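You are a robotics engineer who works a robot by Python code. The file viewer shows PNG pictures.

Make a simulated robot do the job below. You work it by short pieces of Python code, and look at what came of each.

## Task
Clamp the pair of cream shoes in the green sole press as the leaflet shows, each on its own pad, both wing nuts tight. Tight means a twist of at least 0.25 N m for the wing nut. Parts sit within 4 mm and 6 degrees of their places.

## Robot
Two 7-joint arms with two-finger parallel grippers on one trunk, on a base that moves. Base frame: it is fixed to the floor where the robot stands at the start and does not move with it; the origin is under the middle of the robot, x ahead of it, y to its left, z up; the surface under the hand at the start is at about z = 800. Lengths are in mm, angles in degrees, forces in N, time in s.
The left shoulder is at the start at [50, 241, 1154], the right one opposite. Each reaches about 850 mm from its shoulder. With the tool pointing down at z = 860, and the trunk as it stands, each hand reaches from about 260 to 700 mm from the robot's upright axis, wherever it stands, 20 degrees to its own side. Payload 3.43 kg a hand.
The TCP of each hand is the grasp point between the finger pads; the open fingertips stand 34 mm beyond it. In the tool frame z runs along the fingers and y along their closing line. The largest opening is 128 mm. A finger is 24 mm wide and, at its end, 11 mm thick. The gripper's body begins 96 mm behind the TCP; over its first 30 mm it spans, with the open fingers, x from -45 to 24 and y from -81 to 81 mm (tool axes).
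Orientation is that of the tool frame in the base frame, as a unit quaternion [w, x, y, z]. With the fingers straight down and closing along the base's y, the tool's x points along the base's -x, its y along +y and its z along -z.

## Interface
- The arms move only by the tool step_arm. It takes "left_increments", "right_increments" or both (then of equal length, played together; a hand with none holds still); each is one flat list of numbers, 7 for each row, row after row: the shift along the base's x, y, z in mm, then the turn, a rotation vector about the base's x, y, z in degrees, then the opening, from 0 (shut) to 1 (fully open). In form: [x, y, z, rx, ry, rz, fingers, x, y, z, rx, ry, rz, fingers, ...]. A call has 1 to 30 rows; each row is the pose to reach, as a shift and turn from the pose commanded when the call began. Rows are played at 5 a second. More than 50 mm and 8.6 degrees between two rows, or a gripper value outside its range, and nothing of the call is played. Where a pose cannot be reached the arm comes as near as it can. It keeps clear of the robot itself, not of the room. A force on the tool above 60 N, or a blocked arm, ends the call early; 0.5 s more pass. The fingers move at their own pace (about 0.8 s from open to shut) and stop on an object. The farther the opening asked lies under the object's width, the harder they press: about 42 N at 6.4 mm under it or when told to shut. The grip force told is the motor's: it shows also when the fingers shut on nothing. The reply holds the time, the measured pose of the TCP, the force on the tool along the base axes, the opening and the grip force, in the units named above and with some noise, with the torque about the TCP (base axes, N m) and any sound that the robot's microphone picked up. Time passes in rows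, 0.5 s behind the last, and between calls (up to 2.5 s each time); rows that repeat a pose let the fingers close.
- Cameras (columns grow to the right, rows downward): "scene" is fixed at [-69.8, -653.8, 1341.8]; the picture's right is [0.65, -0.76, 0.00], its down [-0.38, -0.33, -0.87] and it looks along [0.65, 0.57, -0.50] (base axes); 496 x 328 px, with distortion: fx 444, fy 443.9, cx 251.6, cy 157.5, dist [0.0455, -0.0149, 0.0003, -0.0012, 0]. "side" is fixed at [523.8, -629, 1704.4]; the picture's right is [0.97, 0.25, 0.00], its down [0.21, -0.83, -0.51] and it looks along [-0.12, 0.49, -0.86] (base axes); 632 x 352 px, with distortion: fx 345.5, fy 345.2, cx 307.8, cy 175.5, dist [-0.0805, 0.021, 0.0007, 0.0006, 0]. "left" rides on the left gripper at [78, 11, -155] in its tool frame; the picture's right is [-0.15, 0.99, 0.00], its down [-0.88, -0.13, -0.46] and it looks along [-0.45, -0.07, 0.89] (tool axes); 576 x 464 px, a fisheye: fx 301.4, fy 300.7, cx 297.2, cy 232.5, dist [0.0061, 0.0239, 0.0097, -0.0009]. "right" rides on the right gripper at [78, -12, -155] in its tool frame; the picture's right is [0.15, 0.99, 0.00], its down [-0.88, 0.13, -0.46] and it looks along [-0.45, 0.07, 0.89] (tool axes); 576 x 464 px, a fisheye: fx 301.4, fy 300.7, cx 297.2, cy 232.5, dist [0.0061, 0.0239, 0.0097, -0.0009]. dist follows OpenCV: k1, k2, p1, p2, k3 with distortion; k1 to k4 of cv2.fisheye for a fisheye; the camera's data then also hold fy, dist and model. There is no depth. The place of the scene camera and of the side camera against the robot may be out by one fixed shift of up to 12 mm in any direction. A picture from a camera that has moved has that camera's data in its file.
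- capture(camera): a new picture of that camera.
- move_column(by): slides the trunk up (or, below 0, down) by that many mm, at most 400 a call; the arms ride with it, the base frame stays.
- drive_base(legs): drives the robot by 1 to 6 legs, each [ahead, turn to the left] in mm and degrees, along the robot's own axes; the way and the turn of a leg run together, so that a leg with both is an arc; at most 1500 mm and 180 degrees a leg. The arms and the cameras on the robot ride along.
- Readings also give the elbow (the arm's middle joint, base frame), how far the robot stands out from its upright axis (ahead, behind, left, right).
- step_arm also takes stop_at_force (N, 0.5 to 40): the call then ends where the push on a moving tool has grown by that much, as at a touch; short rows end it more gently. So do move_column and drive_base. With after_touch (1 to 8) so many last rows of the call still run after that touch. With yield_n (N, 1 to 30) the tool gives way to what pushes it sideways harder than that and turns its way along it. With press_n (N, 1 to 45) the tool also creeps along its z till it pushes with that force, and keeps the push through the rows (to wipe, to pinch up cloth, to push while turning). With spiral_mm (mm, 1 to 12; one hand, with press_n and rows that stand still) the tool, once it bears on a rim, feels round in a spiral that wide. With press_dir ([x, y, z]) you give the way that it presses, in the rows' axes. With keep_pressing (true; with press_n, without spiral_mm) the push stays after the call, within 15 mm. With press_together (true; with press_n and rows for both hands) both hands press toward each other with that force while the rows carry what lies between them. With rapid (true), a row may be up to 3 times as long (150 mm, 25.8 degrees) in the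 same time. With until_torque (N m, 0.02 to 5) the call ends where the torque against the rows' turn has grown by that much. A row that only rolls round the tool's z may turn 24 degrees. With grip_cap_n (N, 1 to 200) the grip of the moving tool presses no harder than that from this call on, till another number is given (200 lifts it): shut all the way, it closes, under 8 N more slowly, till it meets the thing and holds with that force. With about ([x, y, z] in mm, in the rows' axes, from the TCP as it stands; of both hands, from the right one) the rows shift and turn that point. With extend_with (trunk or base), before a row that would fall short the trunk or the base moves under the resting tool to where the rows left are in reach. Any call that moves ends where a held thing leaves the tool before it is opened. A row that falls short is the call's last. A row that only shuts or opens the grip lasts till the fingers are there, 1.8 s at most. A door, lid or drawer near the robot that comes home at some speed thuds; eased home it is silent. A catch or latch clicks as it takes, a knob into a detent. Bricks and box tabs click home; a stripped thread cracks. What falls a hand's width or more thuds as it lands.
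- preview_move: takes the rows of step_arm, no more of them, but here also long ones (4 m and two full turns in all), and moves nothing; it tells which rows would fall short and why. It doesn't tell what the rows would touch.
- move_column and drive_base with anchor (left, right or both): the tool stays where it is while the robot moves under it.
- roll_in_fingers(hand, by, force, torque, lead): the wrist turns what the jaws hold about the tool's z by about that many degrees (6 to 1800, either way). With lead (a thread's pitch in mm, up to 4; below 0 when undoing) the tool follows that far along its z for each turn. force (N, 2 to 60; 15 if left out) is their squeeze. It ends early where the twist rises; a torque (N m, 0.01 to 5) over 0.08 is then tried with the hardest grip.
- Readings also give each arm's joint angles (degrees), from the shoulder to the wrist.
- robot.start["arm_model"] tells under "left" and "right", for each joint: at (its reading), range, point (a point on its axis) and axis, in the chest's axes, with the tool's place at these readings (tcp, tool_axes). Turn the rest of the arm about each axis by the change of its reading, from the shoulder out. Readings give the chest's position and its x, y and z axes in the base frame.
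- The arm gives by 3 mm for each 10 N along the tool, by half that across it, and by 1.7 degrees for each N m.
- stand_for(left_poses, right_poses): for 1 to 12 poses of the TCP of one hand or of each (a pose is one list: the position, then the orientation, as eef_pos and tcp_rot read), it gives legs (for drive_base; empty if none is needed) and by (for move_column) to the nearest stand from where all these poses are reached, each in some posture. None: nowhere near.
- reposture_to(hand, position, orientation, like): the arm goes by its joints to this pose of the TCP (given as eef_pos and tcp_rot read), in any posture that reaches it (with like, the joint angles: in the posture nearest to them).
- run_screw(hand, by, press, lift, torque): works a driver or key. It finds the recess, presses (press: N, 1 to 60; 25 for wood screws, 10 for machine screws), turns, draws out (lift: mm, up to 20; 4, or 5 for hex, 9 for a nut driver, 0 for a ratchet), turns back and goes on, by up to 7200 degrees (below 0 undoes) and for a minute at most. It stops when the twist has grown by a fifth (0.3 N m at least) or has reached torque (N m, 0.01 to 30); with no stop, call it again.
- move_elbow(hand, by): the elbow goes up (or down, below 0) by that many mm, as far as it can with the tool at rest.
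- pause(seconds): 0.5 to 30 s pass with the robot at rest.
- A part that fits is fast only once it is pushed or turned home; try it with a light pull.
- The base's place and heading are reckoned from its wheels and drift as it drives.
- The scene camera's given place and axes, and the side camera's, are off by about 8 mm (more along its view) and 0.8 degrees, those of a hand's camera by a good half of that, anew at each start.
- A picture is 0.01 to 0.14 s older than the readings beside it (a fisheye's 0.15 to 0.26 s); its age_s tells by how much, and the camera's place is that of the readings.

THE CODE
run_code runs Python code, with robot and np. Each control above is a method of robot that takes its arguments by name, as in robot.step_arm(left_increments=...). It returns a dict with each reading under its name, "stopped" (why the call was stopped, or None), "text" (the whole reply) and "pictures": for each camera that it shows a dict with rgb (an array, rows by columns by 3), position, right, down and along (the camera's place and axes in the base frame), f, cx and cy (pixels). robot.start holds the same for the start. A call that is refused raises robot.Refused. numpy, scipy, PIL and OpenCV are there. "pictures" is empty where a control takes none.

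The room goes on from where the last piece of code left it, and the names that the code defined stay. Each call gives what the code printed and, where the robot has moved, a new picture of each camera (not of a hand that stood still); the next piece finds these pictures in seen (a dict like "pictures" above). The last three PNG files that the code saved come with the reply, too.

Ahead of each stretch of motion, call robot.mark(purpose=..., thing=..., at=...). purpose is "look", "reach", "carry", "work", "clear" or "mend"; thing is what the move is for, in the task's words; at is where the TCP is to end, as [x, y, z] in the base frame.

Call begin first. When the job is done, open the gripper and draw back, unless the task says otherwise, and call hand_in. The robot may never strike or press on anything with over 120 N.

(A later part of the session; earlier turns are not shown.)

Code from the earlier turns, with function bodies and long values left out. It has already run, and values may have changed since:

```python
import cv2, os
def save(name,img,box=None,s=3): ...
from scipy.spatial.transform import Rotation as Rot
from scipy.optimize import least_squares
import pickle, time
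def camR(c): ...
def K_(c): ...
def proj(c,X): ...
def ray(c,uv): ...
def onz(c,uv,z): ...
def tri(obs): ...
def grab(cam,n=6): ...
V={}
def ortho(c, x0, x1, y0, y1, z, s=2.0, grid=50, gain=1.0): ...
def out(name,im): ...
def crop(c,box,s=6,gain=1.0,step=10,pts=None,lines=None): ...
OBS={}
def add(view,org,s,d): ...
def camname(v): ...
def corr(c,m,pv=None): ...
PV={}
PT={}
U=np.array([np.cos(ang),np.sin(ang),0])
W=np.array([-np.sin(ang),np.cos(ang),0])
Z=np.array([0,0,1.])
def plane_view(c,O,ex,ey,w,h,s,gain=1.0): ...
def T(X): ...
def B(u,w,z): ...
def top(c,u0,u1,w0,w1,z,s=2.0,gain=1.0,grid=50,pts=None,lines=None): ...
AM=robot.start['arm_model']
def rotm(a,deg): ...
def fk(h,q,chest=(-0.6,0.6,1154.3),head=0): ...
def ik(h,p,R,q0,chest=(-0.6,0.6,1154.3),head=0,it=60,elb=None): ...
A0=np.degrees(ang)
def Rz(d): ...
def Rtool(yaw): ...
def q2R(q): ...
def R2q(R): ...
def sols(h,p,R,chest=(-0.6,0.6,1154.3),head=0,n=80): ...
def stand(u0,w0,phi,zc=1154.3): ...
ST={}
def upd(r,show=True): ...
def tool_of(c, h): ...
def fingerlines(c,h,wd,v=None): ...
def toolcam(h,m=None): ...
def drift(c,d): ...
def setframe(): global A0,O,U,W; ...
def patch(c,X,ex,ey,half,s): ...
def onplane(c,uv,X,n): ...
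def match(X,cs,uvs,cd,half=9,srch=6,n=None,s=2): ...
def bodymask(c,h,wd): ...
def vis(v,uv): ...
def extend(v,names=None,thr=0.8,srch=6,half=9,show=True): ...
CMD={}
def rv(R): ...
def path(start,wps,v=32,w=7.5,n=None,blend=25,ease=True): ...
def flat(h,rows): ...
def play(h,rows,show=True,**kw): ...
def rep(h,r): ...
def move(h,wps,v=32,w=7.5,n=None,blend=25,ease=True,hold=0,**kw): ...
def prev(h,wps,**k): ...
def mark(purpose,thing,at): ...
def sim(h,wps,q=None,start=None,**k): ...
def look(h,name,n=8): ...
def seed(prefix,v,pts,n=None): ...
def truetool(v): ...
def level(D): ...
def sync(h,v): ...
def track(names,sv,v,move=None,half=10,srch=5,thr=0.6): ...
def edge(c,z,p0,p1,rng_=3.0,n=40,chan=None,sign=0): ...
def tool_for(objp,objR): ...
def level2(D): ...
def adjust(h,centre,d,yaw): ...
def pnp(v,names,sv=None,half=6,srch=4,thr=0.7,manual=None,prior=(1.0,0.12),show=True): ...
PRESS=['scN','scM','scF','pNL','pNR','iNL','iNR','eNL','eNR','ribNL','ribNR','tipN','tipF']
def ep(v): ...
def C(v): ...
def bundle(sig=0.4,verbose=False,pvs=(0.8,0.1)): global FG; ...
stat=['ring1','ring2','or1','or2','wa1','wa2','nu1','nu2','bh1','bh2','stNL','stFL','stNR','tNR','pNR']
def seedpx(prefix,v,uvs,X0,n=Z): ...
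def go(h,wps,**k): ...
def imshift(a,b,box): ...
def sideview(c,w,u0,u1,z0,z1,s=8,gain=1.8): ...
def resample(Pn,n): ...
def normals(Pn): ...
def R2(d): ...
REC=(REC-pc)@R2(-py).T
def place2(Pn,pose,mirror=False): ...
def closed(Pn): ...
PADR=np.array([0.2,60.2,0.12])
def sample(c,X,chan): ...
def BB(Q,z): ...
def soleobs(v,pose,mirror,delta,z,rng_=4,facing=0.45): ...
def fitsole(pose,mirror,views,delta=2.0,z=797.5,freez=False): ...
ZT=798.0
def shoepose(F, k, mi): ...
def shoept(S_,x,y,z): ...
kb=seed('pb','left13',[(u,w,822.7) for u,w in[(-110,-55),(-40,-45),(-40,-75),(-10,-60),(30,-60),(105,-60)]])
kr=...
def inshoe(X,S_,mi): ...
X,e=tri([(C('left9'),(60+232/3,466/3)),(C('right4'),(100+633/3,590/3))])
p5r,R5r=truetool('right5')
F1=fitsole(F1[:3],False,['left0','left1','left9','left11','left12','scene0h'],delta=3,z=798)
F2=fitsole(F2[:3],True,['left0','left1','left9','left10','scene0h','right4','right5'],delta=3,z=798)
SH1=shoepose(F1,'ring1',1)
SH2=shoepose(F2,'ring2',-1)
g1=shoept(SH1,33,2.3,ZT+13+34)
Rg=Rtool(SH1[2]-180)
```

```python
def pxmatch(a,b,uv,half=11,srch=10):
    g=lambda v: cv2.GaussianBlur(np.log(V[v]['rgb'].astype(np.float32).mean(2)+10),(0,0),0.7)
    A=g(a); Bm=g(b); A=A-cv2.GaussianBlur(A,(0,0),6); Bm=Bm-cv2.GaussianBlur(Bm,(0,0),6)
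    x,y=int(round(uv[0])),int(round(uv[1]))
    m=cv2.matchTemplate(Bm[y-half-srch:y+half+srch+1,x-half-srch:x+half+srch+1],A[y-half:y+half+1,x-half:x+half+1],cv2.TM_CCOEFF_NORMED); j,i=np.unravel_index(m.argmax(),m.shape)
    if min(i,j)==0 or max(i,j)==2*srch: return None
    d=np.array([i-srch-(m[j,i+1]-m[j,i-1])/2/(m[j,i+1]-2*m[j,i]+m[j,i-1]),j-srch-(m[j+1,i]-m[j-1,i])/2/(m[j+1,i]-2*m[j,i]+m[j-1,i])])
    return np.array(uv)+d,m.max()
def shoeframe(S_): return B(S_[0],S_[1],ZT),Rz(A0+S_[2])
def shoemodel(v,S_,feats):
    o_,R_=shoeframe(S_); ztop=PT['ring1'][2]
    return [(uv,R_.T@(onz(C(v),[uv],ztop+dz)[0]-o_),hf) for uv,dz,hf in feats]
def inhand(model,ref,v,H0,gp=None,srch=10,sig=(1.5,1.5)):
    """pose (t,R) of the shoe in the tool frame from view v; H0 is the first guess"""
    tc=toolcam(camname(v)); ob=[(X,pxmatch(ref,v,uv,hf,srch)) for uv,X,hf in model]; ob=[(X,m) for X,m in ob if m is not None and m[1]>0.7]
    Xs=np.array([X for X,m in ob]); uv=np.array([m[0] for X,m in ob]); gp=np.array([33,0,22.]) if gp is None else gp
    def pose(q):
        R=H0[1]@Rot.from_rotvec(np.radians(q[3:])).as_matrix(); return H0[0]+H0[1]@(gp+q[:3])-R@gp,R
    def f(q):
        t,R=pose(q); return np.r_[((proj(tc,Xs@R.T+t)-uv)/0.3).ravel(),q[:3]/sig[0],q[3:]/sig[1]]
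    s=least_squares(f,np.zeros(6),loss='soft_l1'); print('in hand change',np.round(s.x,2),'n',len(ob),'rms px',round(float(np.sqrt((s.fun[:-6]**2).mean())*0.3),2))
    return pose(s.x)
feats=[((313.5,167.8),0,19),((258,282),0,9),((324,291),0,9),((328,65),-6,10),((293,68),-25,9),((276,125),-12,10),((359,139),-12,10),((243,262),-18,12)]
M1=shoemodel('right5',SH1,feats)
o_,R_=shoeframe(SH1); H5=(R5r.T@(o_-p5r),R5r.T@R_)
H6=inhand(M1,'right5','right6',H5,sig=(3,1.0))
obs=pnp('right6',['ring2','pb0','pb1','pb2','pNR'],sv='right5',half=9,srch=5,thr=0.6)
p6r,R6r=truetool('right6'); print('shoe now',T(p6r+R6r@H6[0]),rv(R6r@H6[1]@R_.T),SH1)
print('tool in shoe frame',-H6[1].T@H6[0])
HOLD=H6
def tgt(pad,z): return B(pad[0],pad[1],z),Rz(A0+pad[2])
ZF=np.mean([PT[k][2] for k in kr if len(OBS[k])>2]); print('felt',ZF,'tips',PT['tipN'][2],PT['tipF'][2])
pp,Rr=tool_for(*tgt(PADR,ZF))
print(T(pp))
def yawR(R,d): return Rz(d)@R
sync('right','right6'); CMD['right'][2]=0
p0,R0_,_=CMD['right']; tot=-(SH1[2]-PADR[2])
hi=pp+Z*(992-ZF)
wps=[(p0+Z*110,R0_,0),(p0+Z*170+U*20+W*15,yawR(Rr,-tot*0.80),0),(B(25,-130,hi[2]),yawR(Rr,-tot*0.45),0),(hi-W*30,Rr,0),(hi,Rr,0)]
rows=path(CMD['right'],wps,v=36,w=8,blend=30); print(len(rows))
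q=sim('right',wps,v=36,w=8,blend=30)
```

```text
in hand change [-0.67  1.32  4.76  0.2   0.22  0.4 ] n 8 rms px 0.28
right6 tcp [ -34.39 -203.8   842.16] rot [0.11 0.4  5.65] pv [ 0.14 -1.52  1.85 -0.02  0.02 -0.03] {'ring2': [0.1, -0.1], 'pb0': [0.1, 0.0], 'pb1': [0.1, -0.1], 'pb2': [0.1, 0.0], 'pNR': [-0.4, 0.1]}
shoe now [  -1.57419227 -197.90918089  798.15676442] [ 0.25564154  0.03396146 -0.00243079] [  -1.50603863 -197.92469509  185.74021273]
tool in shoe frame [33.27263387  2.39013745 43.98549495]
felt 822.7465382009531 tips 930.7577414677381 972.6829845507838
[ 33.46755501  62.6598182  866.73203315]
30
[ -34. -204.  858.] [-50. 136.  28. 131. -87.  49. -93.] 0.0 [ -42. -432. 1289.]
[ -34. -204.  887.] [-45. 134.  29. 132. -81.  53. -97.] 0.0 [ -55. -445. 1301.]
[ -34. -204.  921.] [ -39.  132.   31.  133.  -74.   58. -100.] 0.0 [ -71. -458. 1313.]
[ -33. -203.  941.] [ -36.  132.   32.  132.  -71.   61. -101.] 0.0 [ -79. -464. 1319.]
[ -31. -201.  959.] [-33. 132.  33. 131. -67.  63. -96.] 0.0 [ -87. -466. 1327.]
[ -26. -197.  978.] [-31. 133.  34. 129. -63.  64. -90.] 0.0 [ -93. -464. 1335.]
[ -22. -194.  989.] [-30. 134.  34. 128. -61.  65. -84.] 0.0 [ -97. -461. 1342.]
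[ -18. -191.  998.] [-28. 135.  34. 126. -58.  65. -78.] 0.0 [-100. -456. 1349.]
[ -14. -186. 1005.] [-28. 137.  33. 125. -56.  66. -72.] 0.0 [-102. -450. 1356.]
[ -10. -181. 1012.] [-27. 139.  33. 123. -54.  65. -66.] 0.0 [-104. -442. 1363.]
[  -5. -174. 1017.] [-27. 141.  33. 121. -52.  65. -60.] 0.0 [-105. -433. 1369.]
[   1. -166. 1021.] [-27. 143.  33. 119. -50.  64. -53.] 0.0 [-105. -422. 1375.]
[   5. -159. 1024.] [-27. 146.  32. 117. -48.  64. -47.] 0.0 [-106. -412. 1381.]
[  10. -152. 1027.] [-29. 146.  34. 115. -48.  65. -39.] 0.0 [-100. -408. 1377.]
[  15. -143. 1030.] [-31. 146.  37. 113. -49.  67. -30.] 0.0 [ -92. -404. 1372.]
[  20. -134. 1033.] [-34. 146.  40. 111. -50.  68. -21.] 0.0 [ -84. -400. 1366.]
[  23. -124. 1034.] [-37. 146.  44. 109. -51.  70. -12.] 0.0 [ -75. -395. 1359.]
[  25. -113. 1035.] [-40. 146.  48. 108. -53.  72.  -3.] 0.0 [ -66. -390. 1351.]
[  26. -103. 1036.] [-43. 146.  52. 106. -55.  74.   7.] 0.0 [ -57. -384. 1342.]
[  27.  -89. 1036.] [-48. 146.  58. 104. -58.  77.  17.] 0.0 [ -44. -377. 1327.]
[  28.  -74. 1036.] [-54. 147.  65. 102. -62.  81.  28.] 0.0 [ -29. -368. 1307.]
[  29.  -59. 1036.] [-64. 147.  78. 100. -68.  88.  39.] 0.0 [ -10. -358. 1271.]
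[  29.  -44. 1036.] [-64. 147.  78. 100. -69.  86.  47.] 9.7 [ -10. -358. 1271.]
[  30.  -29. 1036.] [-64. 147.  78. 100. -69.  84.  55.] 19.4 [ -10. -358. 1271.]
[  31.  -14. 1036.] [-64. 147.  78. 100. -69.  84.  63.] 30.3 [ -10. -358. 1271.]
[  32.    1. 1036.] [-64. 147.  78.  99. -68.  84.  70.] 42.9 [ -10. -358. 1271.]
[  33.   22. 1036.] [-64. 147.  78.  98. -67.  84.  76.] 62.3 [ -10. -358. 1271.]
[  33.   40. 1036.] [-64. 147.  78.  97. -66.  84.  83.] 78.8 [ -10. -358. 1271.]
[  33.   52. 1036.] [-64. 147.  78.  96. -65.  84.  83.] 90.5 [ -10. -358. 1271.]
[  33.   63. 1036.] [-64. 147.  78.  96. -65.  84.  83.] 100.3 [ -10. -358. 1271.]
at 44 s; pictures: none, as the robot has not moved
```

```python
print(prev('right',wps,v=36,w=8,blend=30))
CH=ST['chest position']; HD=ST['robot x, y, heading'][2]
def jpath(qa,qb,n=11,hold=None,show=True):
    mt=0; rows=[]
    for t in np.linspace(0,1,n):
        q=np.array(qa)+(np.array(qb)-np.array(qa))*t; p,R,pts,_=fk('right',q,CH,HD)
        tilt=np.degrees(np.arccos(np.clip(-R[2,2],-1,1))); yaw=np.degrees(np.arctan2(*(Rz(-A0)@R@[-1,0,0])[[1,0]]))
        ends=[T(p+R@(hold[0]+hold[1]@np.array(x))) for x in[(-133,0,0),(129,0,0)]] if hold is not None else []
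        rows.append((T(p),tilt,yaw,ends,T(pts[3]))); mt=max(mt,tilt)
        if show: print(round(t,2),np.round(T(p)),'tilt',round(tilt),'yaw',round(yaw),'toe/heel',[np.round(e) for e in ends],'elbow',np.round(T(pts[3])))
    return mt,rows
qa,e=ik('right',p0+Z*170,R0_,[-22,133,30,128,-55,70,-110],CH,HD); print('qa',np.round(qa),e)
Lb=[q for q,_ in sols('right',hi,Rr,CH,HD,n=120) if q[1]<90]
res=sorted([(jpath(qa,q,hold=HOLD,show=False)[0],tuple(np.round(q))) for q in Lb])
for x in res[:12]: print(x)
jpath(qa,res[0][1],hold=HOLD);
```

```text
right hand would fall short: row 23, 24, 25, 26, 27, 28, 29, 30 (row 23: joint 1, 2 at its end (1 is at the shoulder); short by 13.0 mm and 6.0 degrees; another posture of the arm reaches the last pose; with extend_with the robot looks for a place from which the rows are in reach)
qa [ -22.  134.   31.  129.  -56.   67. -110.] 0.0004390646415968487
(np.float64(33.38756998479265), (np.float64(87.0), np.float64(7.0), np.float64(-63.0), np.float64(75.0), np.float64(-100.0), np.float64(114.0), np.float64(87.0)))
(np.float64(34.15879765433735), (np.float64(89.0), np.float64(8.0), np.float64(-66.0), np.float64(75.0), np.float64(-98.0), np.float64(113.0), np.float64(88.0)))
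(np.float64(34.20268630226018), (np.float64(89.0), np.float64(8.0), np.float64(-66.0), np.float64(75.0), np.float64(-98.0), np.float64(113.0), np.float64(88.0)))
(np.float64(34.315897857144535), (np.float64(89.0), np.float64(8.0), np.float64(-66.0), np.float64(75.0), np.float64(-98.0), np.float64(112.0), np.float64(88.0)))
(np.float64(37.41779176606152), (np.float64(95.0), np.float64(10.0), np.float64(-75.0), np.float64(75.0), np.float64(-90.0), np.float64(106.0), np.float64(88.0)))
(np.float64(41.439834815093505), (np.float64(102.0), np.float64(11.0), np.float64(-86.0), np.float64(75.0), np.float64(-81.0), np.float64(99.0), np.float64(87.0)))
(np.float64(42.90570095921304), (np.float64(104.0), np.float64(11.0), np.float64(-90.0), np.float64(75.0), np.float64(-77.0), np.float64(97.0), np.float64(87.0)))
(np.float64(43.75109684828517), (np.float64(106.0), np.float64(11.0), np.float64(-92.0), np.float64(75.0), np.float64(-76.0), np.float64(95.0), np.float64(87.0)))
(np.float64(52.56378317033022), (np.float64(119.0), np.float64(8.0), np.float64(-113.0), np.float64(75.0), np.float64(-57.0), np.float64(82.0), np.float64(81.0)))
(np.float64(54.10102547419794), (np.float64(122.0), np.float64(7.0), np.float64(-116.0), np.float64(75.0), np.float64(-54.0), np.float64(80.0), np.float64(80.0)))
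(np.float64(59.129194089475334), (np.float64(128.0), np.float64(4.0), np.float64(-126.0), np.float64(75.0), np.float64(-43.0), np.float64(75.0), np.float64(74.0)))
(np.float64(59.18850682343614), (np.float64(128.0), np.float64(4.0), np.float64(-127.0), np.float64(75.0), np.float64(-43.0), np.float64(74.0), np.float64(74.0)))
0.0 [ -34. -204. 1012.] tilt 0 yaw 6 toe/heel [array([ 131., -185.,  968.]), array([-130., -211.,  968.])] elbow [-118. -472. 1354.]
0.1 [  20. -247. 1039.] tilt 8 yaw -26 toe/heel [array([ 174., -313.,  998.]), array([ -61., -197.,  994.])] elbow [-146. -532. 1314.]
0.2 [  55. -287. 1044.] tilt 15 yaw -55 toe/heel [array([ 156., -411.,  979.]), array([   8., -197., 1014.])] elbow [-163. -573. 1257.]
0.3 [  78. -307. 1027.] tilt 21 yaw -81 toe/heel [array([ 109., -447.,  932.]), array([  70., -202., 1018.])] elbow [-163. -589. 1190.]
0.4 [  93. -298. 1000.] tilt 27 yaw -106 toe/heel [array([  56., -422.,  886.]), array([ 121., -196., 1003.])] elbow [-146. -581. 1126.]
0.5 [ 103. -257.  974.] tilt 32 yaw -128 toe/heel [array([  11., -356.,  867.]), array([ 156., -166.,  975.])] elbow [-114. -549. 1073.]
0.6 [ 106. -193.  960.] tilt 34 yaw -141 toe/heel [array([ -25., -272.,  880.]), array([ 172., -112.,  946.])] elbow [ -74. -497. 1042.]
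0.7 [  98. -118.  962.] tilt 33 yaw -149 toe/heel [array([ -54., -185.,  915.]), array([170., -48., 928.])] elbow [ -34. -430. 1036.]
0.8 [ 80. -44. 977.] tilt 27 yaw -156 toe/heel [array([-82., -98., 956.]), array([155.,   9., 926.])] elbow [  -4. -356. 1056.]
0.9 [  55.   18. 1003.] tilt 16 yaw -166 toe/heel [array([-113.,  -15.,  985.]), array([139.,  47., 945.])] elbow [   9. -280. 1096.]
1.0 [  29.   66. 1035.] tilt 1 yaw -179 toe/heel [array([-138.,   62.,  994.]), array([124.,  66., 990.])] elbow [  -0. -210. 1149.]
at 44 s; pictures: scene, side
```

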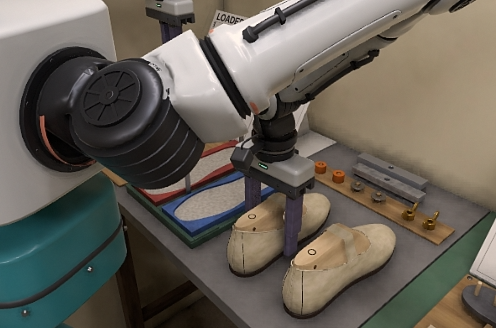

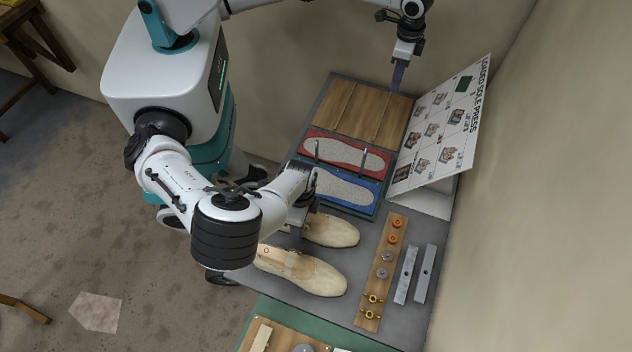

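```python
def ikelb(h,p,R,q0,ez):
    """IK with the elbow at a given height"""
    lo,hi_=np.array(AM[h]['range']).T
    def f(q):
        x,Rx,pts,_=fk(h,q,CH,HD); return np.r_[p-x,200*Rot.from_matrix(R@Rx.T).as_rotvec(),0.3*(pts[3][2]-ez)]
    s=least_squares(f,np.clip(q0,lo+1,hi_-1),bounds=(lo,hi_)); return s.x,np.linalg.norm(s.fun[:6])
def score(qa,qb):
    mt,rows=jpath(qa,qb,n=9,hold=HOLD,show=False)
    Pp=np.array([r[0] for r in rows]); E=np.array([e for r in rows for e in r[3]])
    return round(mt),round(E[:,2].min()),round(np.linalg.norm(np.diff(Pp,axis=0),axis=1).sum()),round(E[:,0].max()),round(E[:,0].min()),round(E[:,1].min()),round(E[:,1].max())
for A_,eza in [((-34,-204,1030),1360),((-34,-204,1030),1300),((0,-260,1030),1330),((20,-300,1030),1300),((30,-340,1030),1280)]:
    qa,e=ikelb('right',B(*A_),R0_,[-22,133,30,128,-55,70,-110],eza); print('A',A_,np.round(qa),round(e,1))
    best=[]
    for B_ in [(0,-200,1040),(20,-140,1040),(20,-260,1040),(30,-320,1040)]:
        for ezb in (1120,1180,1240,1300):
            for yw in (-90,-180):
                qb,e=ikelb('right',B(*B_),Rtool(yw),[100,45,-90,110,-80,95,-yw-130],ezb)
                if e<1 and qb[1]<90: best.append((score(qa,qb),B_,ezb,yw,np.round(qb).tolist()))
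    for b in sorted(best)[:4]: print('   ',b)
```

```text
A (-34, -204, 1030) [ -20.  134.   32.  128.  -53.   70. -112.] 0.0
    ((12, 950, 238, 159, -130, -497, -185), (30, -320, 1040), 1180, -90, [109.0, 81.0, -87.0, 119.0, -76.0, 108.0, -27.0])
    ((12, 961, 238, 148, -141, -506, -185), (30, -320, 1040), 1180, -180, [109.0, 81.0, -87.0, 119.0, -76.0, 108.0, 63.0])
    ((15, 941, 229, 155, -130, -463, -165), (20, -260, 1040), 1180, -90, [99.0, 71.0, -76.0, 120.0, -76.0, 108.0, -16.0])
    ((15, 955, 229, 144, -150, -482, -185), (20, -260, 1040), 1180, -180, [99.0, 71.0, -76.0, 120.0, -76.0, 108.0, 74.0])
A (-34, -204, 1030) [ -35.  123.   51.  128.  -62.   82. -104.] 0.0
    ((9, 959, 223, 159, -130, -499, -185), (30, -320, 1040), 1180, -90, [109.0, 81.0, -87.0, 119.0, -76.0, 108.0, -27.0])
    ((9, 969, 223, 148, -138, -509, -185), (30, -320, 1040), 1180, -180, [109.0, 81.0, -87.0, 119.0, -76.0, 108.0, 63.0])
    ((12, 946, 221, 155, -130, -466, -165), (20, -260, 1040), 1180, -90, [99.0, 71.0, -76.0, 120.0, -76.0, 108.0, -16.0])
    ((12, 959, 222, 144, -148, -485, -185), (20, -260, 1040), 1180, -180, [99.0, 71.0, -76.0, 120.0, -76.0, 108.0, 74.0])
A (0, -260, 1030) [ -14.  125.   22.  124.  -58.   76. -122.] 0.0
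    ((11, 947, 172, 174, -96, -491, -225), (30, -320, 1040), 1180, -90, [109.0, 81.0, -87.0, 119.0, -76.0, 108.0, -27.0])
    ((11, 954, 172, 165, -137, -515, -241), (30, -320, 1040), 1180, -180, [109.0, 81.0, -87.0, 119.0, -76.0, 108.0, 63.0])
    ((14, 933, 176, 171, -96, -457, -165), (20, -260, 1040), 1180, -90, [99.0, 71.0, -76.0, 120.0, -76.0, 108.0, -16.0])
    ((14, 945, 176, 165, -147, -490, -225), (20, -260, 1040), 1180, -180, [99.0, 71.0, -76.0, 120.0, -76.0, 108.0, 74.0])
A (20, -300, 1030) [  -9.  118.   17.  121.  -63.   82. -127.] 0.0
    ((10, 944, 135, 185, -76, -488, -225), (30, -320, 1040), 1180, -90, [109.0, 81.0, -87.0, 119.0, -76.0, 108.0, -27.0])
    ((10, 951, 135, 185, -137, -519, -260), (30, -320, 1040), 1180, -180, [109.0, 81.0, -87.0, 119.0, -76.0, 108.0, 63.0])
    ((13, 930, 151, 185, -76, -452, -165), (20, -260, 1040), 1180, -90, [99.0, 71.0, -76.0, 120.0, -76.0, 108.0, -16.0])
    ((13, 938, 151, 185, -147, -495, -221), (20, -260, 1040), 1180, -180, [99.0, 71.0, -76.0, 120.0, -76.0, 108.0, 74.0])
A (30, -340, 1030) [   0.  113.    8.  119.  -66.   86. -134.] 0.0
    ((10, 943, 109, 195, -68, -487, -225), (30, -320, 1040), 1180, -90, [109.0, 81.0, -87.0, 119.0, -76.0, 108.0, -27.0])
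    ((10, 946, 109, 195, -137, -522, -259), (30, -320, 1040), 1180, -180, [109.0, 81.0, -87.0, 119.0, -76.0, 108.0, 63.0])
    ((12, 930, 139, 195, -69, -448, -165), (20, -260, 1040), 1180, -90, [99.0, 71.0, -76.0, 120.0, -76.0, 108.0, -16.0])
    ((12, 934, 139, 195, -147, -497, -219), (20, -260, 1040), 1180, -180, [99.0, 71.0, -76.0, 120.0, -76.0, 108.0, 74.0])
at 44 s; pictures: none, as the robot has not moved
```

```python
mark('carry','cream shoe (right)',pp)
r=go('right',[(p0+Z*100,R0_,0),(B(-25,-215,1045),Rz(-4)@R0_,0)],v=36)
look('right','right7',6)
H7=inhand(M1,'right5','right7',H6,sig=(1.0,2.0))
qa=np.array(ST['right_joint angles']); CH=ST['chest position']
best=[]
for B_ in [(20,-170,1045),(20,-200,1045),(20,-230,1045)]:
    for ezb in (1160,1190,1220):
        qb,e=ikelb('right',B(*B_),Rr,[100,45,-90,110,-80,95,60],ezb)
        if e<1 and qb[1]<90: best.append((score(qa,qb),B_,ezb,np.round(qb).tolist()))
for b in best: print(b)
```

```text
t 46.0 right tcp [ -24.1 -215.5 1048. ] rot [-0.   0.3  2. ] F [ 0.2 -0.3 -5.3] M [-0.01  0.08  0.04] w 71.8 gf 41.8
   q [-21.3, 128.2, 37.2, 125.6, -54.9, 77.9, -108.3] elbow [-121. -496. 1335.] chest z 1155.9 stopped None ["right joints allow a turn about the tool's z of: [290.0, -70.0]"]
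right7 cam-implied tcp [ -24.86 -214.18 1048.75] minus cmd [0.14 0.82 3.75] [-0.22  0.07  0.27]
in hand change [ 0.    0.25 -0.27  0.2  -0.08 -0.1 ] n 7 rms px 0.07
((19, 948, 273, 143, -146, -466, -167), (20, -170, 1045), 1160, [89.0, 51.0, -64.0, 114.0, -80.0, 113.0, 87.0])
((21, 943, 265, 143, -148, -459, -157), (20, -170, 1045), 1190, [98.0, 54.0, -76.0, 114.0, -77.0, 107.0, 86.0])
((24, 937, 259, 142, -151, -450, -144), (20, -170, 1045), 1220, [109.0, 54.0, -89.0, 114.0, -73.0, 100.0, 84.0])
((16, 957, 250, 143, -147, -473, -194), (20, -200, 1045), 1160, [88.0, 57.0, -63.0, 117.0, -79.0, 113.0, 84.0])
((19, 950, 245, 142, -149, -467, -184), (20, -200, 1045), 1190, [100.0, 59.0, -77.0, 117.0, -76.0, 107.0, 82.0])
((22, 942, 242, 142, -151, -459, -166), (20, -200, 1045), 1220, [112.0, 60.0, -92.0, 117.0, -72.0, 100.0, 81.0])
((14, 963, 231, 143, -148, -479, -207), (20, -230, 1045), 1160, [88.0, 63.0, -62.0, 119.0, -78.0, 113.0, 80.0])
((17, 957, 229, 142, -149, -476, -206), (20, -230, 1045), 1190, [102.0, 65.0, -79.0, 119.0, -75.0, 106.0, 79.0])
((21, 946, 231, 142, -151, -469, -186), (20, -230, 1045), 1220, [117.0, 65.0, -96.0, 119.0, -72.0, 100.0, 77.0])
at 46 s; pictures: scene, right, side
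```

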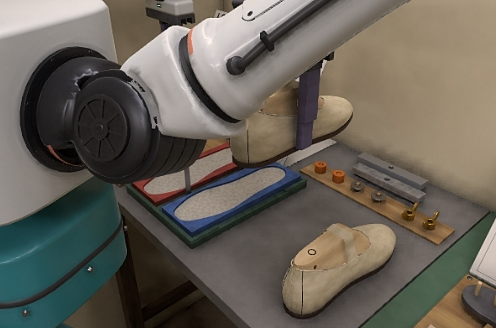

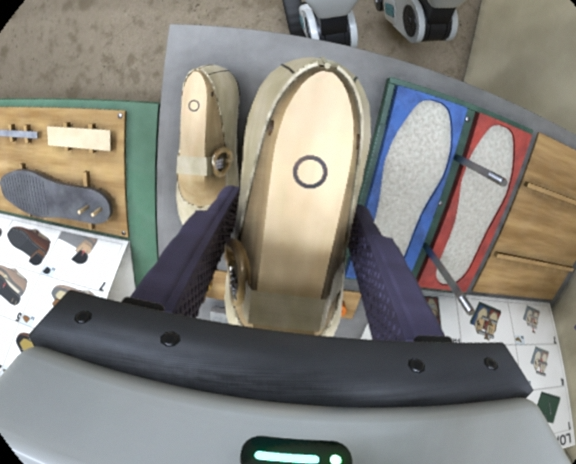

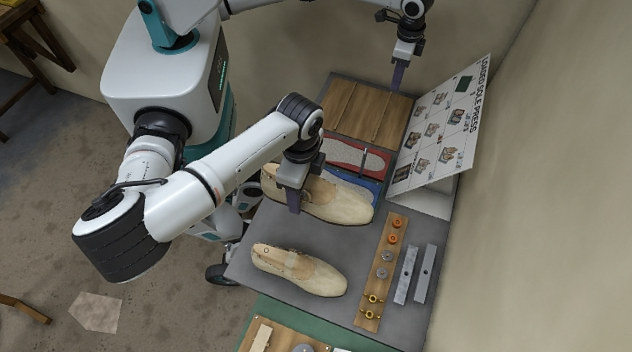

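```python
V['tmp']=grab('right',4); print('settling',imshift('right7','tmp',(400,110,450,190)),V['tmp']['position']-V['right7']['position'],V['tmp']['age_s'])
HOLD=H7; pp,Rr=tool_for(*tgt(PADR,ZF))
Bp=B(20,-200,1048)
qb,e=ikelb('right',Bp,Rr,[100,59,-77,117,-76,107,82],1198); print(np.round(qb))
jpath(qa,qb,hold=HOLD)
try:
    r=upd(robot.reposture_to(hand='right',position=[float(x) for x in Bp],orientation=[float(x) for x in R2q(Rr)],like=[float(x) for x in qb]),False)
    CMD['right']=[Bp,Rr,0]; rep('right',r)
    look('right','right8',6)
    H8=inhand(M1,'right5','right8',H7,sig=(1.0,2.0))
    out('a.png',crop(V['right8'],(0,0,576,340),2.4,1.0,20,pts=proj(C('right8'),np.array([PT[k] for k in PRESS+['ring2']]))))
except robot.Refused as e: print('refused',e)
```

```text
settling [-0.05 -0.    1.  ] [ 0. -0.  0.] 0.257
[103.  59. -80. 116. -75. 106.  82.]
0.0 [ -25. -215. 1050.] tilt 0 yaw 2 toe/heel [array([ 141., -207., 1005.]), array([-121., -216., 1005.])] elbow [-122. -494. 1338.]
0.1 [  -5. -259. 1062.] tilt 3 yaw -26 toe/heel [array([ 148., -327., 1020.]), array([ -88., -213., 1017.])] elbow [-154. -534. 1320.]
0.2 [   5. -292. 1065.] tilt 7 yaw -51 toe/heel [array([ 112., -415., 1012.]), array([ -52., -211., 1027.])] elbow [-176. -565. 1289.]
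0.3 [   8. -310. 1058.] tilt 11 yaw -74 toe/heel [array([  56., -460.,  988.]), array([ -15., -211., 1031.])] elbow [-187. -585. 1252.]
0.4 [   8. -313. 1047.] tilt 15 yaw -95 toe/heel [array([  -2., -463.,  963.]), array([  18., -210., 1028.])] elbow [-185. -595. 1213.]
0.5 [   9. -302. 1035.] tilt 18 yaw -113 toe/heel [array([ -54., -437.,  949.]), array([  45., -205., 1019.])] elbow [-170. -594. 1178.]
0.6 [   9. -281. 1027.] tilt 20 yaw -129 toe/heel [array([ -94., -395.,  950.]), array([  66., -194., 1005.])] elbow [-146. -583. 1153.]
0.7 [  10. -255. 1024.] tilt 19 yaw -141 toe/heel [array([-123., -347.,  964.]), array([  80., -184.,  992.])] elbow [-115. -564. 1141.]
0.8 [  11. -230. 1027.] tilt 16 yaw -153 toe/heel [array([-142., -298.,  983.]), array([  91., -178.,  984.])] elbow [ -84. -539. 1145.]
0.9 [  13. -211. 1034.] tilt 9 yaw -166 toe/heel [array([-151., -249.,  999.]), array([ 103., -183.,  986.])] elbow [ -57. -511. 1164.]
1.0 [  20. -200. 1048.] tilt 0 yaw -180 toe/heel [array([-146., -203., 1004.]), array([ 116., -202., 1004.])] elbow [ -39. -482. 1198.]
refused it found no way there; nothing moved
at 46 s; pictures: scene, side
```

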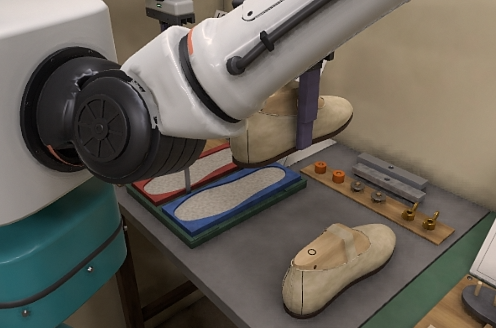

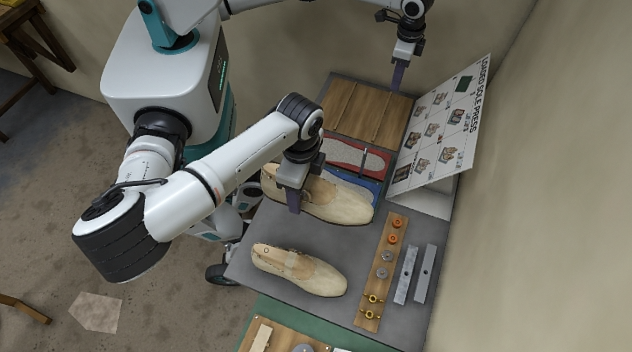

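```python
done=False
for B_,yw,ezb in [((20,-200,1048),-180,1230),((20,-200,1048),-135,1215),((20,-200,1048),-90,1215),((20,-240,1048),-135,1205),((20,-240,1048),-90,1205),((10,-240,1048),-45,1205),((10,-240,1048),0,1205)]:
    Bp=B(*B_); Rb=Rz(yw+180)@Rr
    qb,e=ikelb('right',Bp,Rb,[100,59,-77,117,-76,107,-yw-98],ezb); sc=score(qa,qb)
    print(B_,yw,np.round(qb),round(e,1),sc)
    if e>1 or qb[1]>90 or sc[1]<925 or sc[3]>215: continue
    try:
        r=upd(robot.reposture_to(hand='right',position=[float(x) for x in Bp],orientation=[float(x) for x in R2q(Rb)],like=[float(x) for x in qb]),False)
        CMD['right']=[Bp,Rb,0]; rep('right',r); done=True; break
    except robot.Refused as ex: print('refused',ex)
if done:
    look('right','right8',6)
    H8=inhand(M1,'right5','right8',H7,sig=(1.0,2.0))
```

```text
(20, -200, 1048) -180 [116.  60. -96. 116. -71.  99.  80.] 0.0 (23, 940, 243, 141, -152, -456, -159)
refused it found no way there; nothing moved
(20, -200, 1048) -135 [110.  60. -88. 116. -73. 102.  36.] 0.0 (22, 931, 242, 150, -121, -453, -122)
refused it found no way there; nothing moved
(20, -200, 1048) -90 [110.  60. -88. 116. -73. 102.  -9.] 0.0 (22, 924, 242, 156, -121, -432, -104)
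(20, -240, 1048) -135 [111.  67. -88. 119. -73. 104.  31.] 0.0 (18, 940, 226, 150, -121, -468, -161)
refused it found no way there; nothing moved
(20, -240, 1048) -90 [111.  67. -88. 119. -73. 104. -14.] 0.0 (18, 936, 225, 156, -121, -448, -144)
refused it found no way there; nothing moved
(10, -240, 1048) -45 [111.  68. -88. 121. -72. 104. -57.] 0.0 (18, 944, 219, 159, -121, -410, -171)
refused it found no way there; nothing moved
(10, -240, 1048) 0 [ 111.   68.  -88.  120.  -72.  104. -102.] 0.0 (18, 962, 219, 176, -121, -369, -207)
refused it found no way there; nothing moved
at 46 s; pictures: scene, side
```

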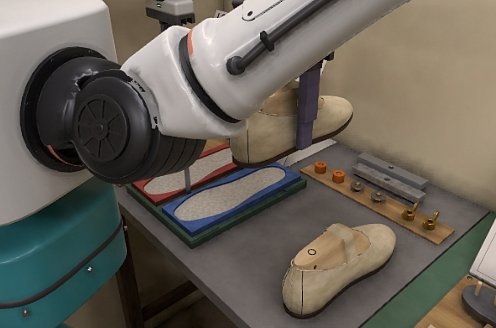

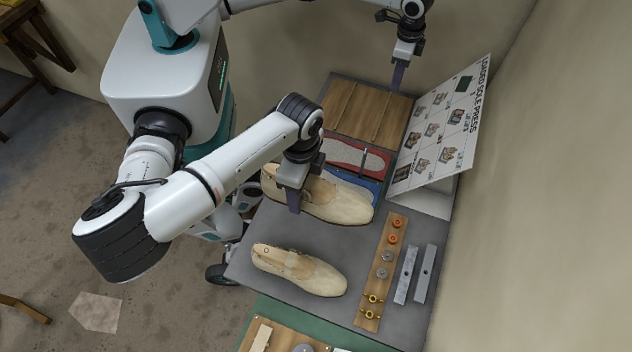

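```python
hi=pp+Z*(992-ZF)
def prevlong(h,pts):
    return robot.preview_move(**{h+'_increments':flat(h,pts)})['text']
t0=time.time()
for via in [(0,-380,965),(60,-420,965),(0,-480,965),(60,-520,965),(-60,-520,965),(60,-420,1040),(120,-500,1000)]:
    rows=[(B(*via),Rtool(-20),0),(B(30,-300,985),Rtool(-100),0),(B(30,-140,hi[2]),Rr,0),(hi,Rr,0)]
    print(via,prevlong('right',rows)[:230])
print(time.time()-t0)
```

```text
(0, -380, 965) right hand would fall short: row 3, 4 (row 3: joint 1, 7 at its end (1 is at the shoulder); short by 65.0 mm and 109.0 degrees; another posture of the arm reaches the last pose; with extend_with the robot looks for a place from wh
(60, -420, 965) right hand would fall short: row 3, 4 (row 3: joint 1, 7 at its end (1 is at the shoulder); short by 65.0 mm and 109.0 degrees; another posture of the arm reaches the last pose; with extend_with the robot looks for a place from wh
(0, -480, 965) right hand would fall short: row 3, 4 (row 3: joint 1, 7 at its end (1 is at the shoulder); short by 65.0 mm and 109.0 degrees; another posture of the arm reaches the last pose; with extend_with the robot looks for a place from wh
(60, -520, 965) right hand would fall short: row 3, 4 (row 3: joint 1, 7 at its end (1 is at the shoulder); short by 65.0 mm and 109.0 degrees; another posture of the arm reaches the last pose; with extend_with the robot looks for a place from wh
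(-60, -520, 965) right hand would fall short: row 3, 4 (row 3: joint 1, 7 at its end (1 is at the shoulder); short by 65.0 mm and 109.0 degrees; another posture of the arm reaches the last pose; with extend_with the robot looks for a place from wh
(60, -420, 1040) right hand would fall short: row 3, 4 (row 3: joint 1, 7 at its end (1 is at the shoulder); short by 65.0 mm and 109.0 degrees; another posture of the arm reaches the last pose; with extend_with the robot looks for a place from wh
(120, -500, 1000) right hand would fall short: row 3, 4 (row 3: joint 1, 7 at its end (1 is at the shoulder); short by 65.0 mm and 109.0 degrees; another posture of the arm reaches the last pose; with extend_with the robot looks for a place from wh
6.418726682662964
at 46 s; pictures: scene, side
```

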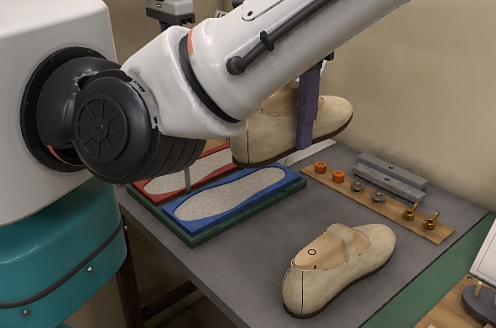

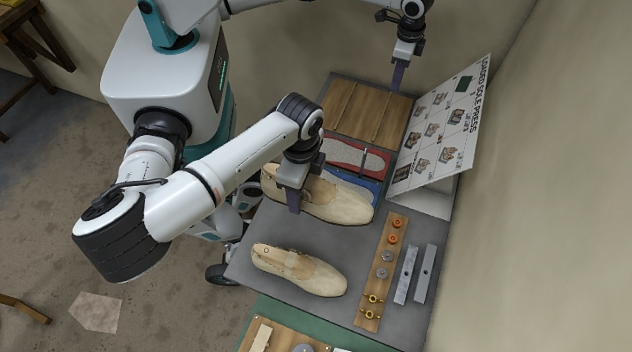

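```python
Rn=Rtool(-170)
for via in [(0,-380,965),(60,-420,965),(0,-480,965),(60,-520,965),(-60,-520,965),(60,-420,1040),(120,-500,1000),(0,-600,965),(-100,-650,965)]:
    rows=[(B(*via),Rtool(-20),0),(B(30,-300,985),Rtool(-100),0),(B(30,-140,hi[2]),Rn,0),(hi,Rn,0)]
    print(via,prevlong('right',rows)[:200])
```

```text
(0, -380, 965) right hand would fall short: row 4 (row 4: joint 1, 2 at its end (1 is at the shoulder); short by 121.0 mm and 0.0 degrees; another posture of the arm reaches the last pose; with extend_with the robot
(60, -420, 965) right hand would fall short: row 4 (row 4: joint 1, 2 at its end (1 is at the shoulder); short by 120.0 mm and 0.0 degrees; another posture of the arm reaches the last pose; with extend_with the robot
(0, -480, 965) right hand would fall short: row 4 (row 4: joint 1, 2 at its end (1 is at the shoulder); short by 120.0 mm and 0.0 degrees; another posture of the arm reaches the last pose; with extend_with the robot
(60, -520, 965) right hand would fall short: row 4 (row 4: joint 1, 2 at its end (1 is at the shoulder); short by 120.0 mm and 0.0 degrees; another posture of the arm reaches the last pose; with extend_with the robot
(-60, -520, 965) right hand would fall short: row 4 (row 4: joint 1, 2 at its end (1 is at the shoulder); short by 120.0 mm and 0.0 degrees; another posture of the arm reaches the last pose; with extend_with the robot
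(60, -420, 1040) right hand would fall short: row 4 (row 4: joint 1, 2 at its end (1 is at the shoulder); short by 120.0 mm and 0.0 degrees; another posture of the arm reaches the last pose; with extend_with the robot
(120, -500, 1000) right hand would fall short: row 4 (row 4: joint 1, 2 at its end (1 is at the shoulder); short by 120.0 mm and 0.0 degrees; another posture of the arm reaches the last pose; with extend_with the robot
(0, -600, 965) right hand would fall short: row 4 (row 4: joint 1, 2 at its end (1 is at the shoulder); short by 121.0 mm and 0.0 degrees; another posture of the arm reaches the last pose; with extend_with the robot
(-100, -650, 965) every row is in reach
at 46 s; pictures: scene, side
```

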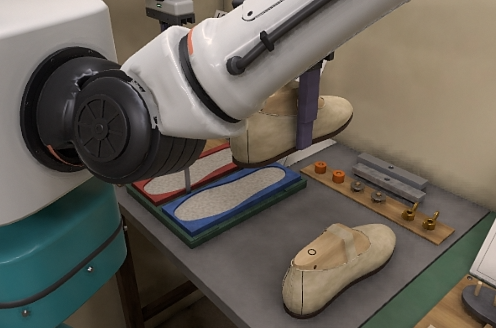

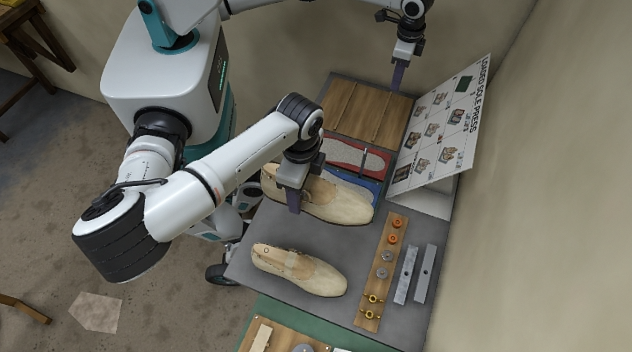

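```python
done=False
for B_,yw,ezb in [((20,-290,1040),-150,1185),((30,-330,1040),-150,1180),((30,-330,1040),-90,1180),((30,-360,1030),-90,1175),((30,-360,1030),-30,1175)]:
    Bp=B(*B_); Rb=Rz(yw+180)@Rr
    qb,e=ikelb('right',Bp,Rb,[100,75,-77,117,-76,107,-yw-108],ezb); sc=score(qa,qb)
    print(B_,yw,np.round(qb),round(e,1),sc)
    if e>1 or qb[1]>90 or sc[1]<925 or sc[3]>215: continue
    try:
        r=upd(robot.reposture_to(hand='right',position=[float(x) for x in Bp],orientation=[float(x) for x in R2q(Rb)],like=[float(x) for x in qb]),False)
        CMD['right']=[Bp,Rb,0]; rep('right',r); done=True; break
    except robot.Refused as ex: print('refused',ex)
if done:
    look('right','right8',6)
    H8=inhand(M1,'right5','right8',H7,sig=(1.0,2.0))
```

```text
(20, -290, 1040) -150 [107.  77. -85. 121. -75. 106.  39.] 0.0 (13, 956, 215, 149, -123, -497, -207)
refused it found no way there; nothing moved
(30, -330, 1040) -150 [114.  82. -91. 119. -76. 108.  31.] 0.0 (11, 962, 226, 152, -121, -521, -207)
refused it found no way there; nothing moved
(30, -330, 1040) -90 [114.  82. -92. 119. -76. 107. -29.] 0.0 (11, 955, 226, 160, -121, -505, -207)
refused it found no way there; nothing moved
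(30, -360, 1030) -90 [ 143.   87. -122.  119.  -78.  107.  -35.] 0.0 (13, 939, 262, 162, -121, -526, -207)
t 52.0 right tcp [  30.3 -359.7 1028.9] rot [  0.1   0.1 -89.8] F [-0.6  0.6 -4.5] M [ 0.12  0.05 -0.01] w 71.8 gf 41.6
   q [123.2, 87.8, -102.4, 118.9, -78.4, 107.3, -35.0] elbow [-148. -582. 1173.] chest z 1158.4 stopped None []
right8 cam-implied tcp [  30.97 -361.55 1029.74] minus cmd [ 0.97 -1.55 -0.26] [-0.07  0.07  0.08]
in hand change [-0.11  0.1   0.18  0.21  0.05  0.04] n 7 rms px 0.25
at 52 s; pictures: scene, right, side
```

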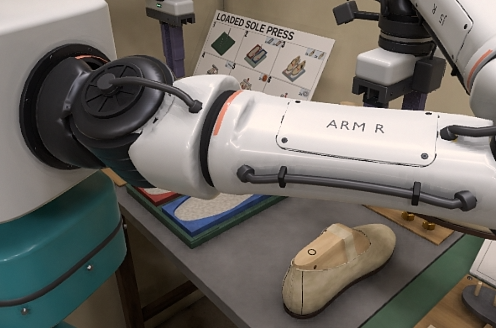

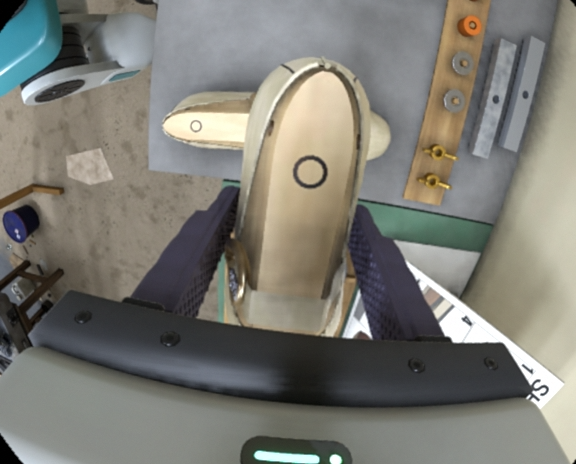

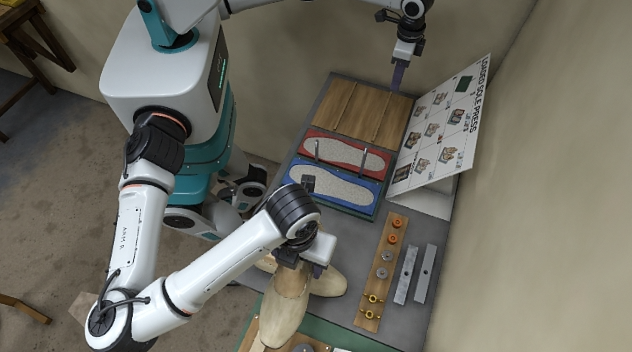

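```python
HOLD=H8; pp,Rr=tool_for(*tgt(PADR,ZF)); hi=pp+Z*(995-ZF)
wps=[(B(33,-110,hi[2]),Rz(10)@Rr,0),(hi,Rr,0)]
r=go('right',wps,v=36,w=8,blend=30)
if r is not None:
    look('right','right9',6)
    H9=inhand(M1,'right5','right9',H8,sig=(1.0,2.0))
    out('a.png',crop(V['right9'],(0,0,576,340),2.4,1.0,20,pts=proj(C('right9'),np.array([PT[k] for k in PRESS+['ring2']]))))
```

```text
t 55.9 right tcp [  34.8   61.4 1038.9] rot [   0.7   -0.3 -179.8] F [ 0.4 -0.2 -5.4] M [ 0.04 -0.13  0.01] w 71.8 gf 42.0
   q [113.6, 10.3, -103.3, 75.0, -65.9, 88.1, 84.0] elbow [ -16. -232. 1278.] chest z 1158.2 stopped None ["right joints allow a turn about the tool's z of: [110.0, -260.0]"]
right9 cam-implied tcp [  33.5    61.39 1038.7 ] minus cmd [-0.09 -1.08 -0.36] [ 0.2  -0.14  0.04]
in hand change [ 0.2  -0.07 -0.18 -0.05 -0.11  0.03] n 7 rms px 0.35
at 56 s; pictures: scene, right, side, a.png
```

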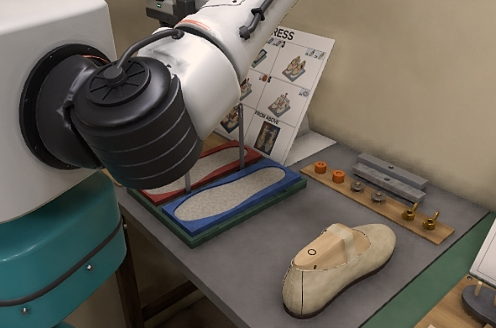

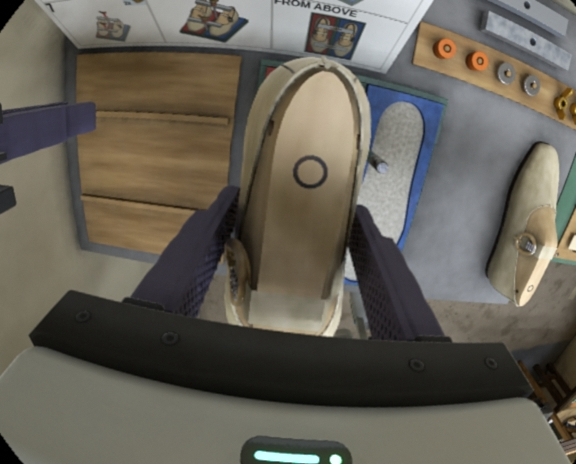

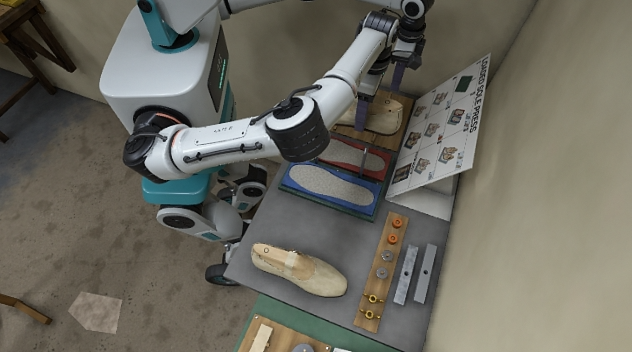

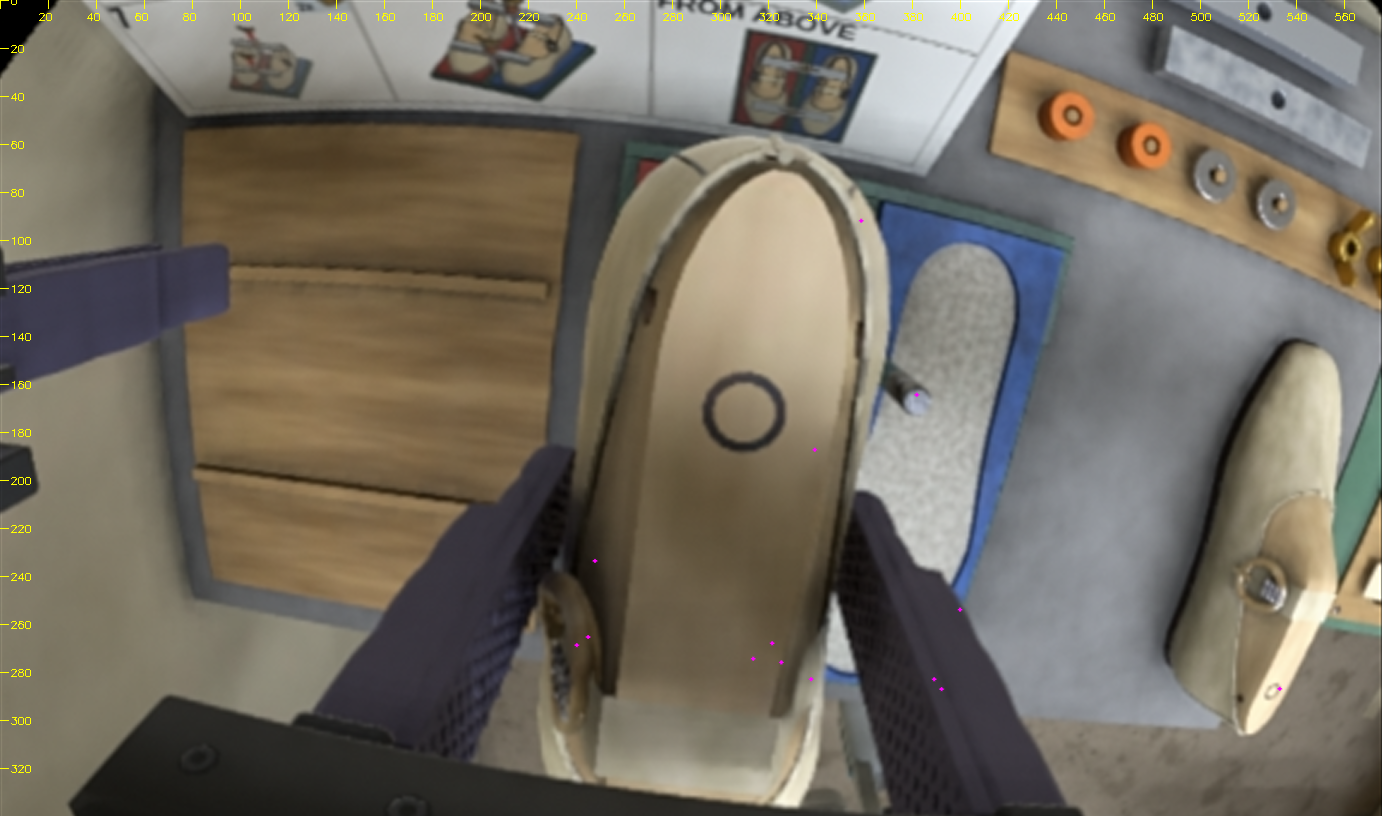

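```python
out('a.png',crop(V['right9'],(360,0,576,190),6,1.1,10))
out('b.png',crop(V['right8'],(390,0,560,220),6,1.1,10))
```

```text
at 56 s; pictures: a.png, b.png
```

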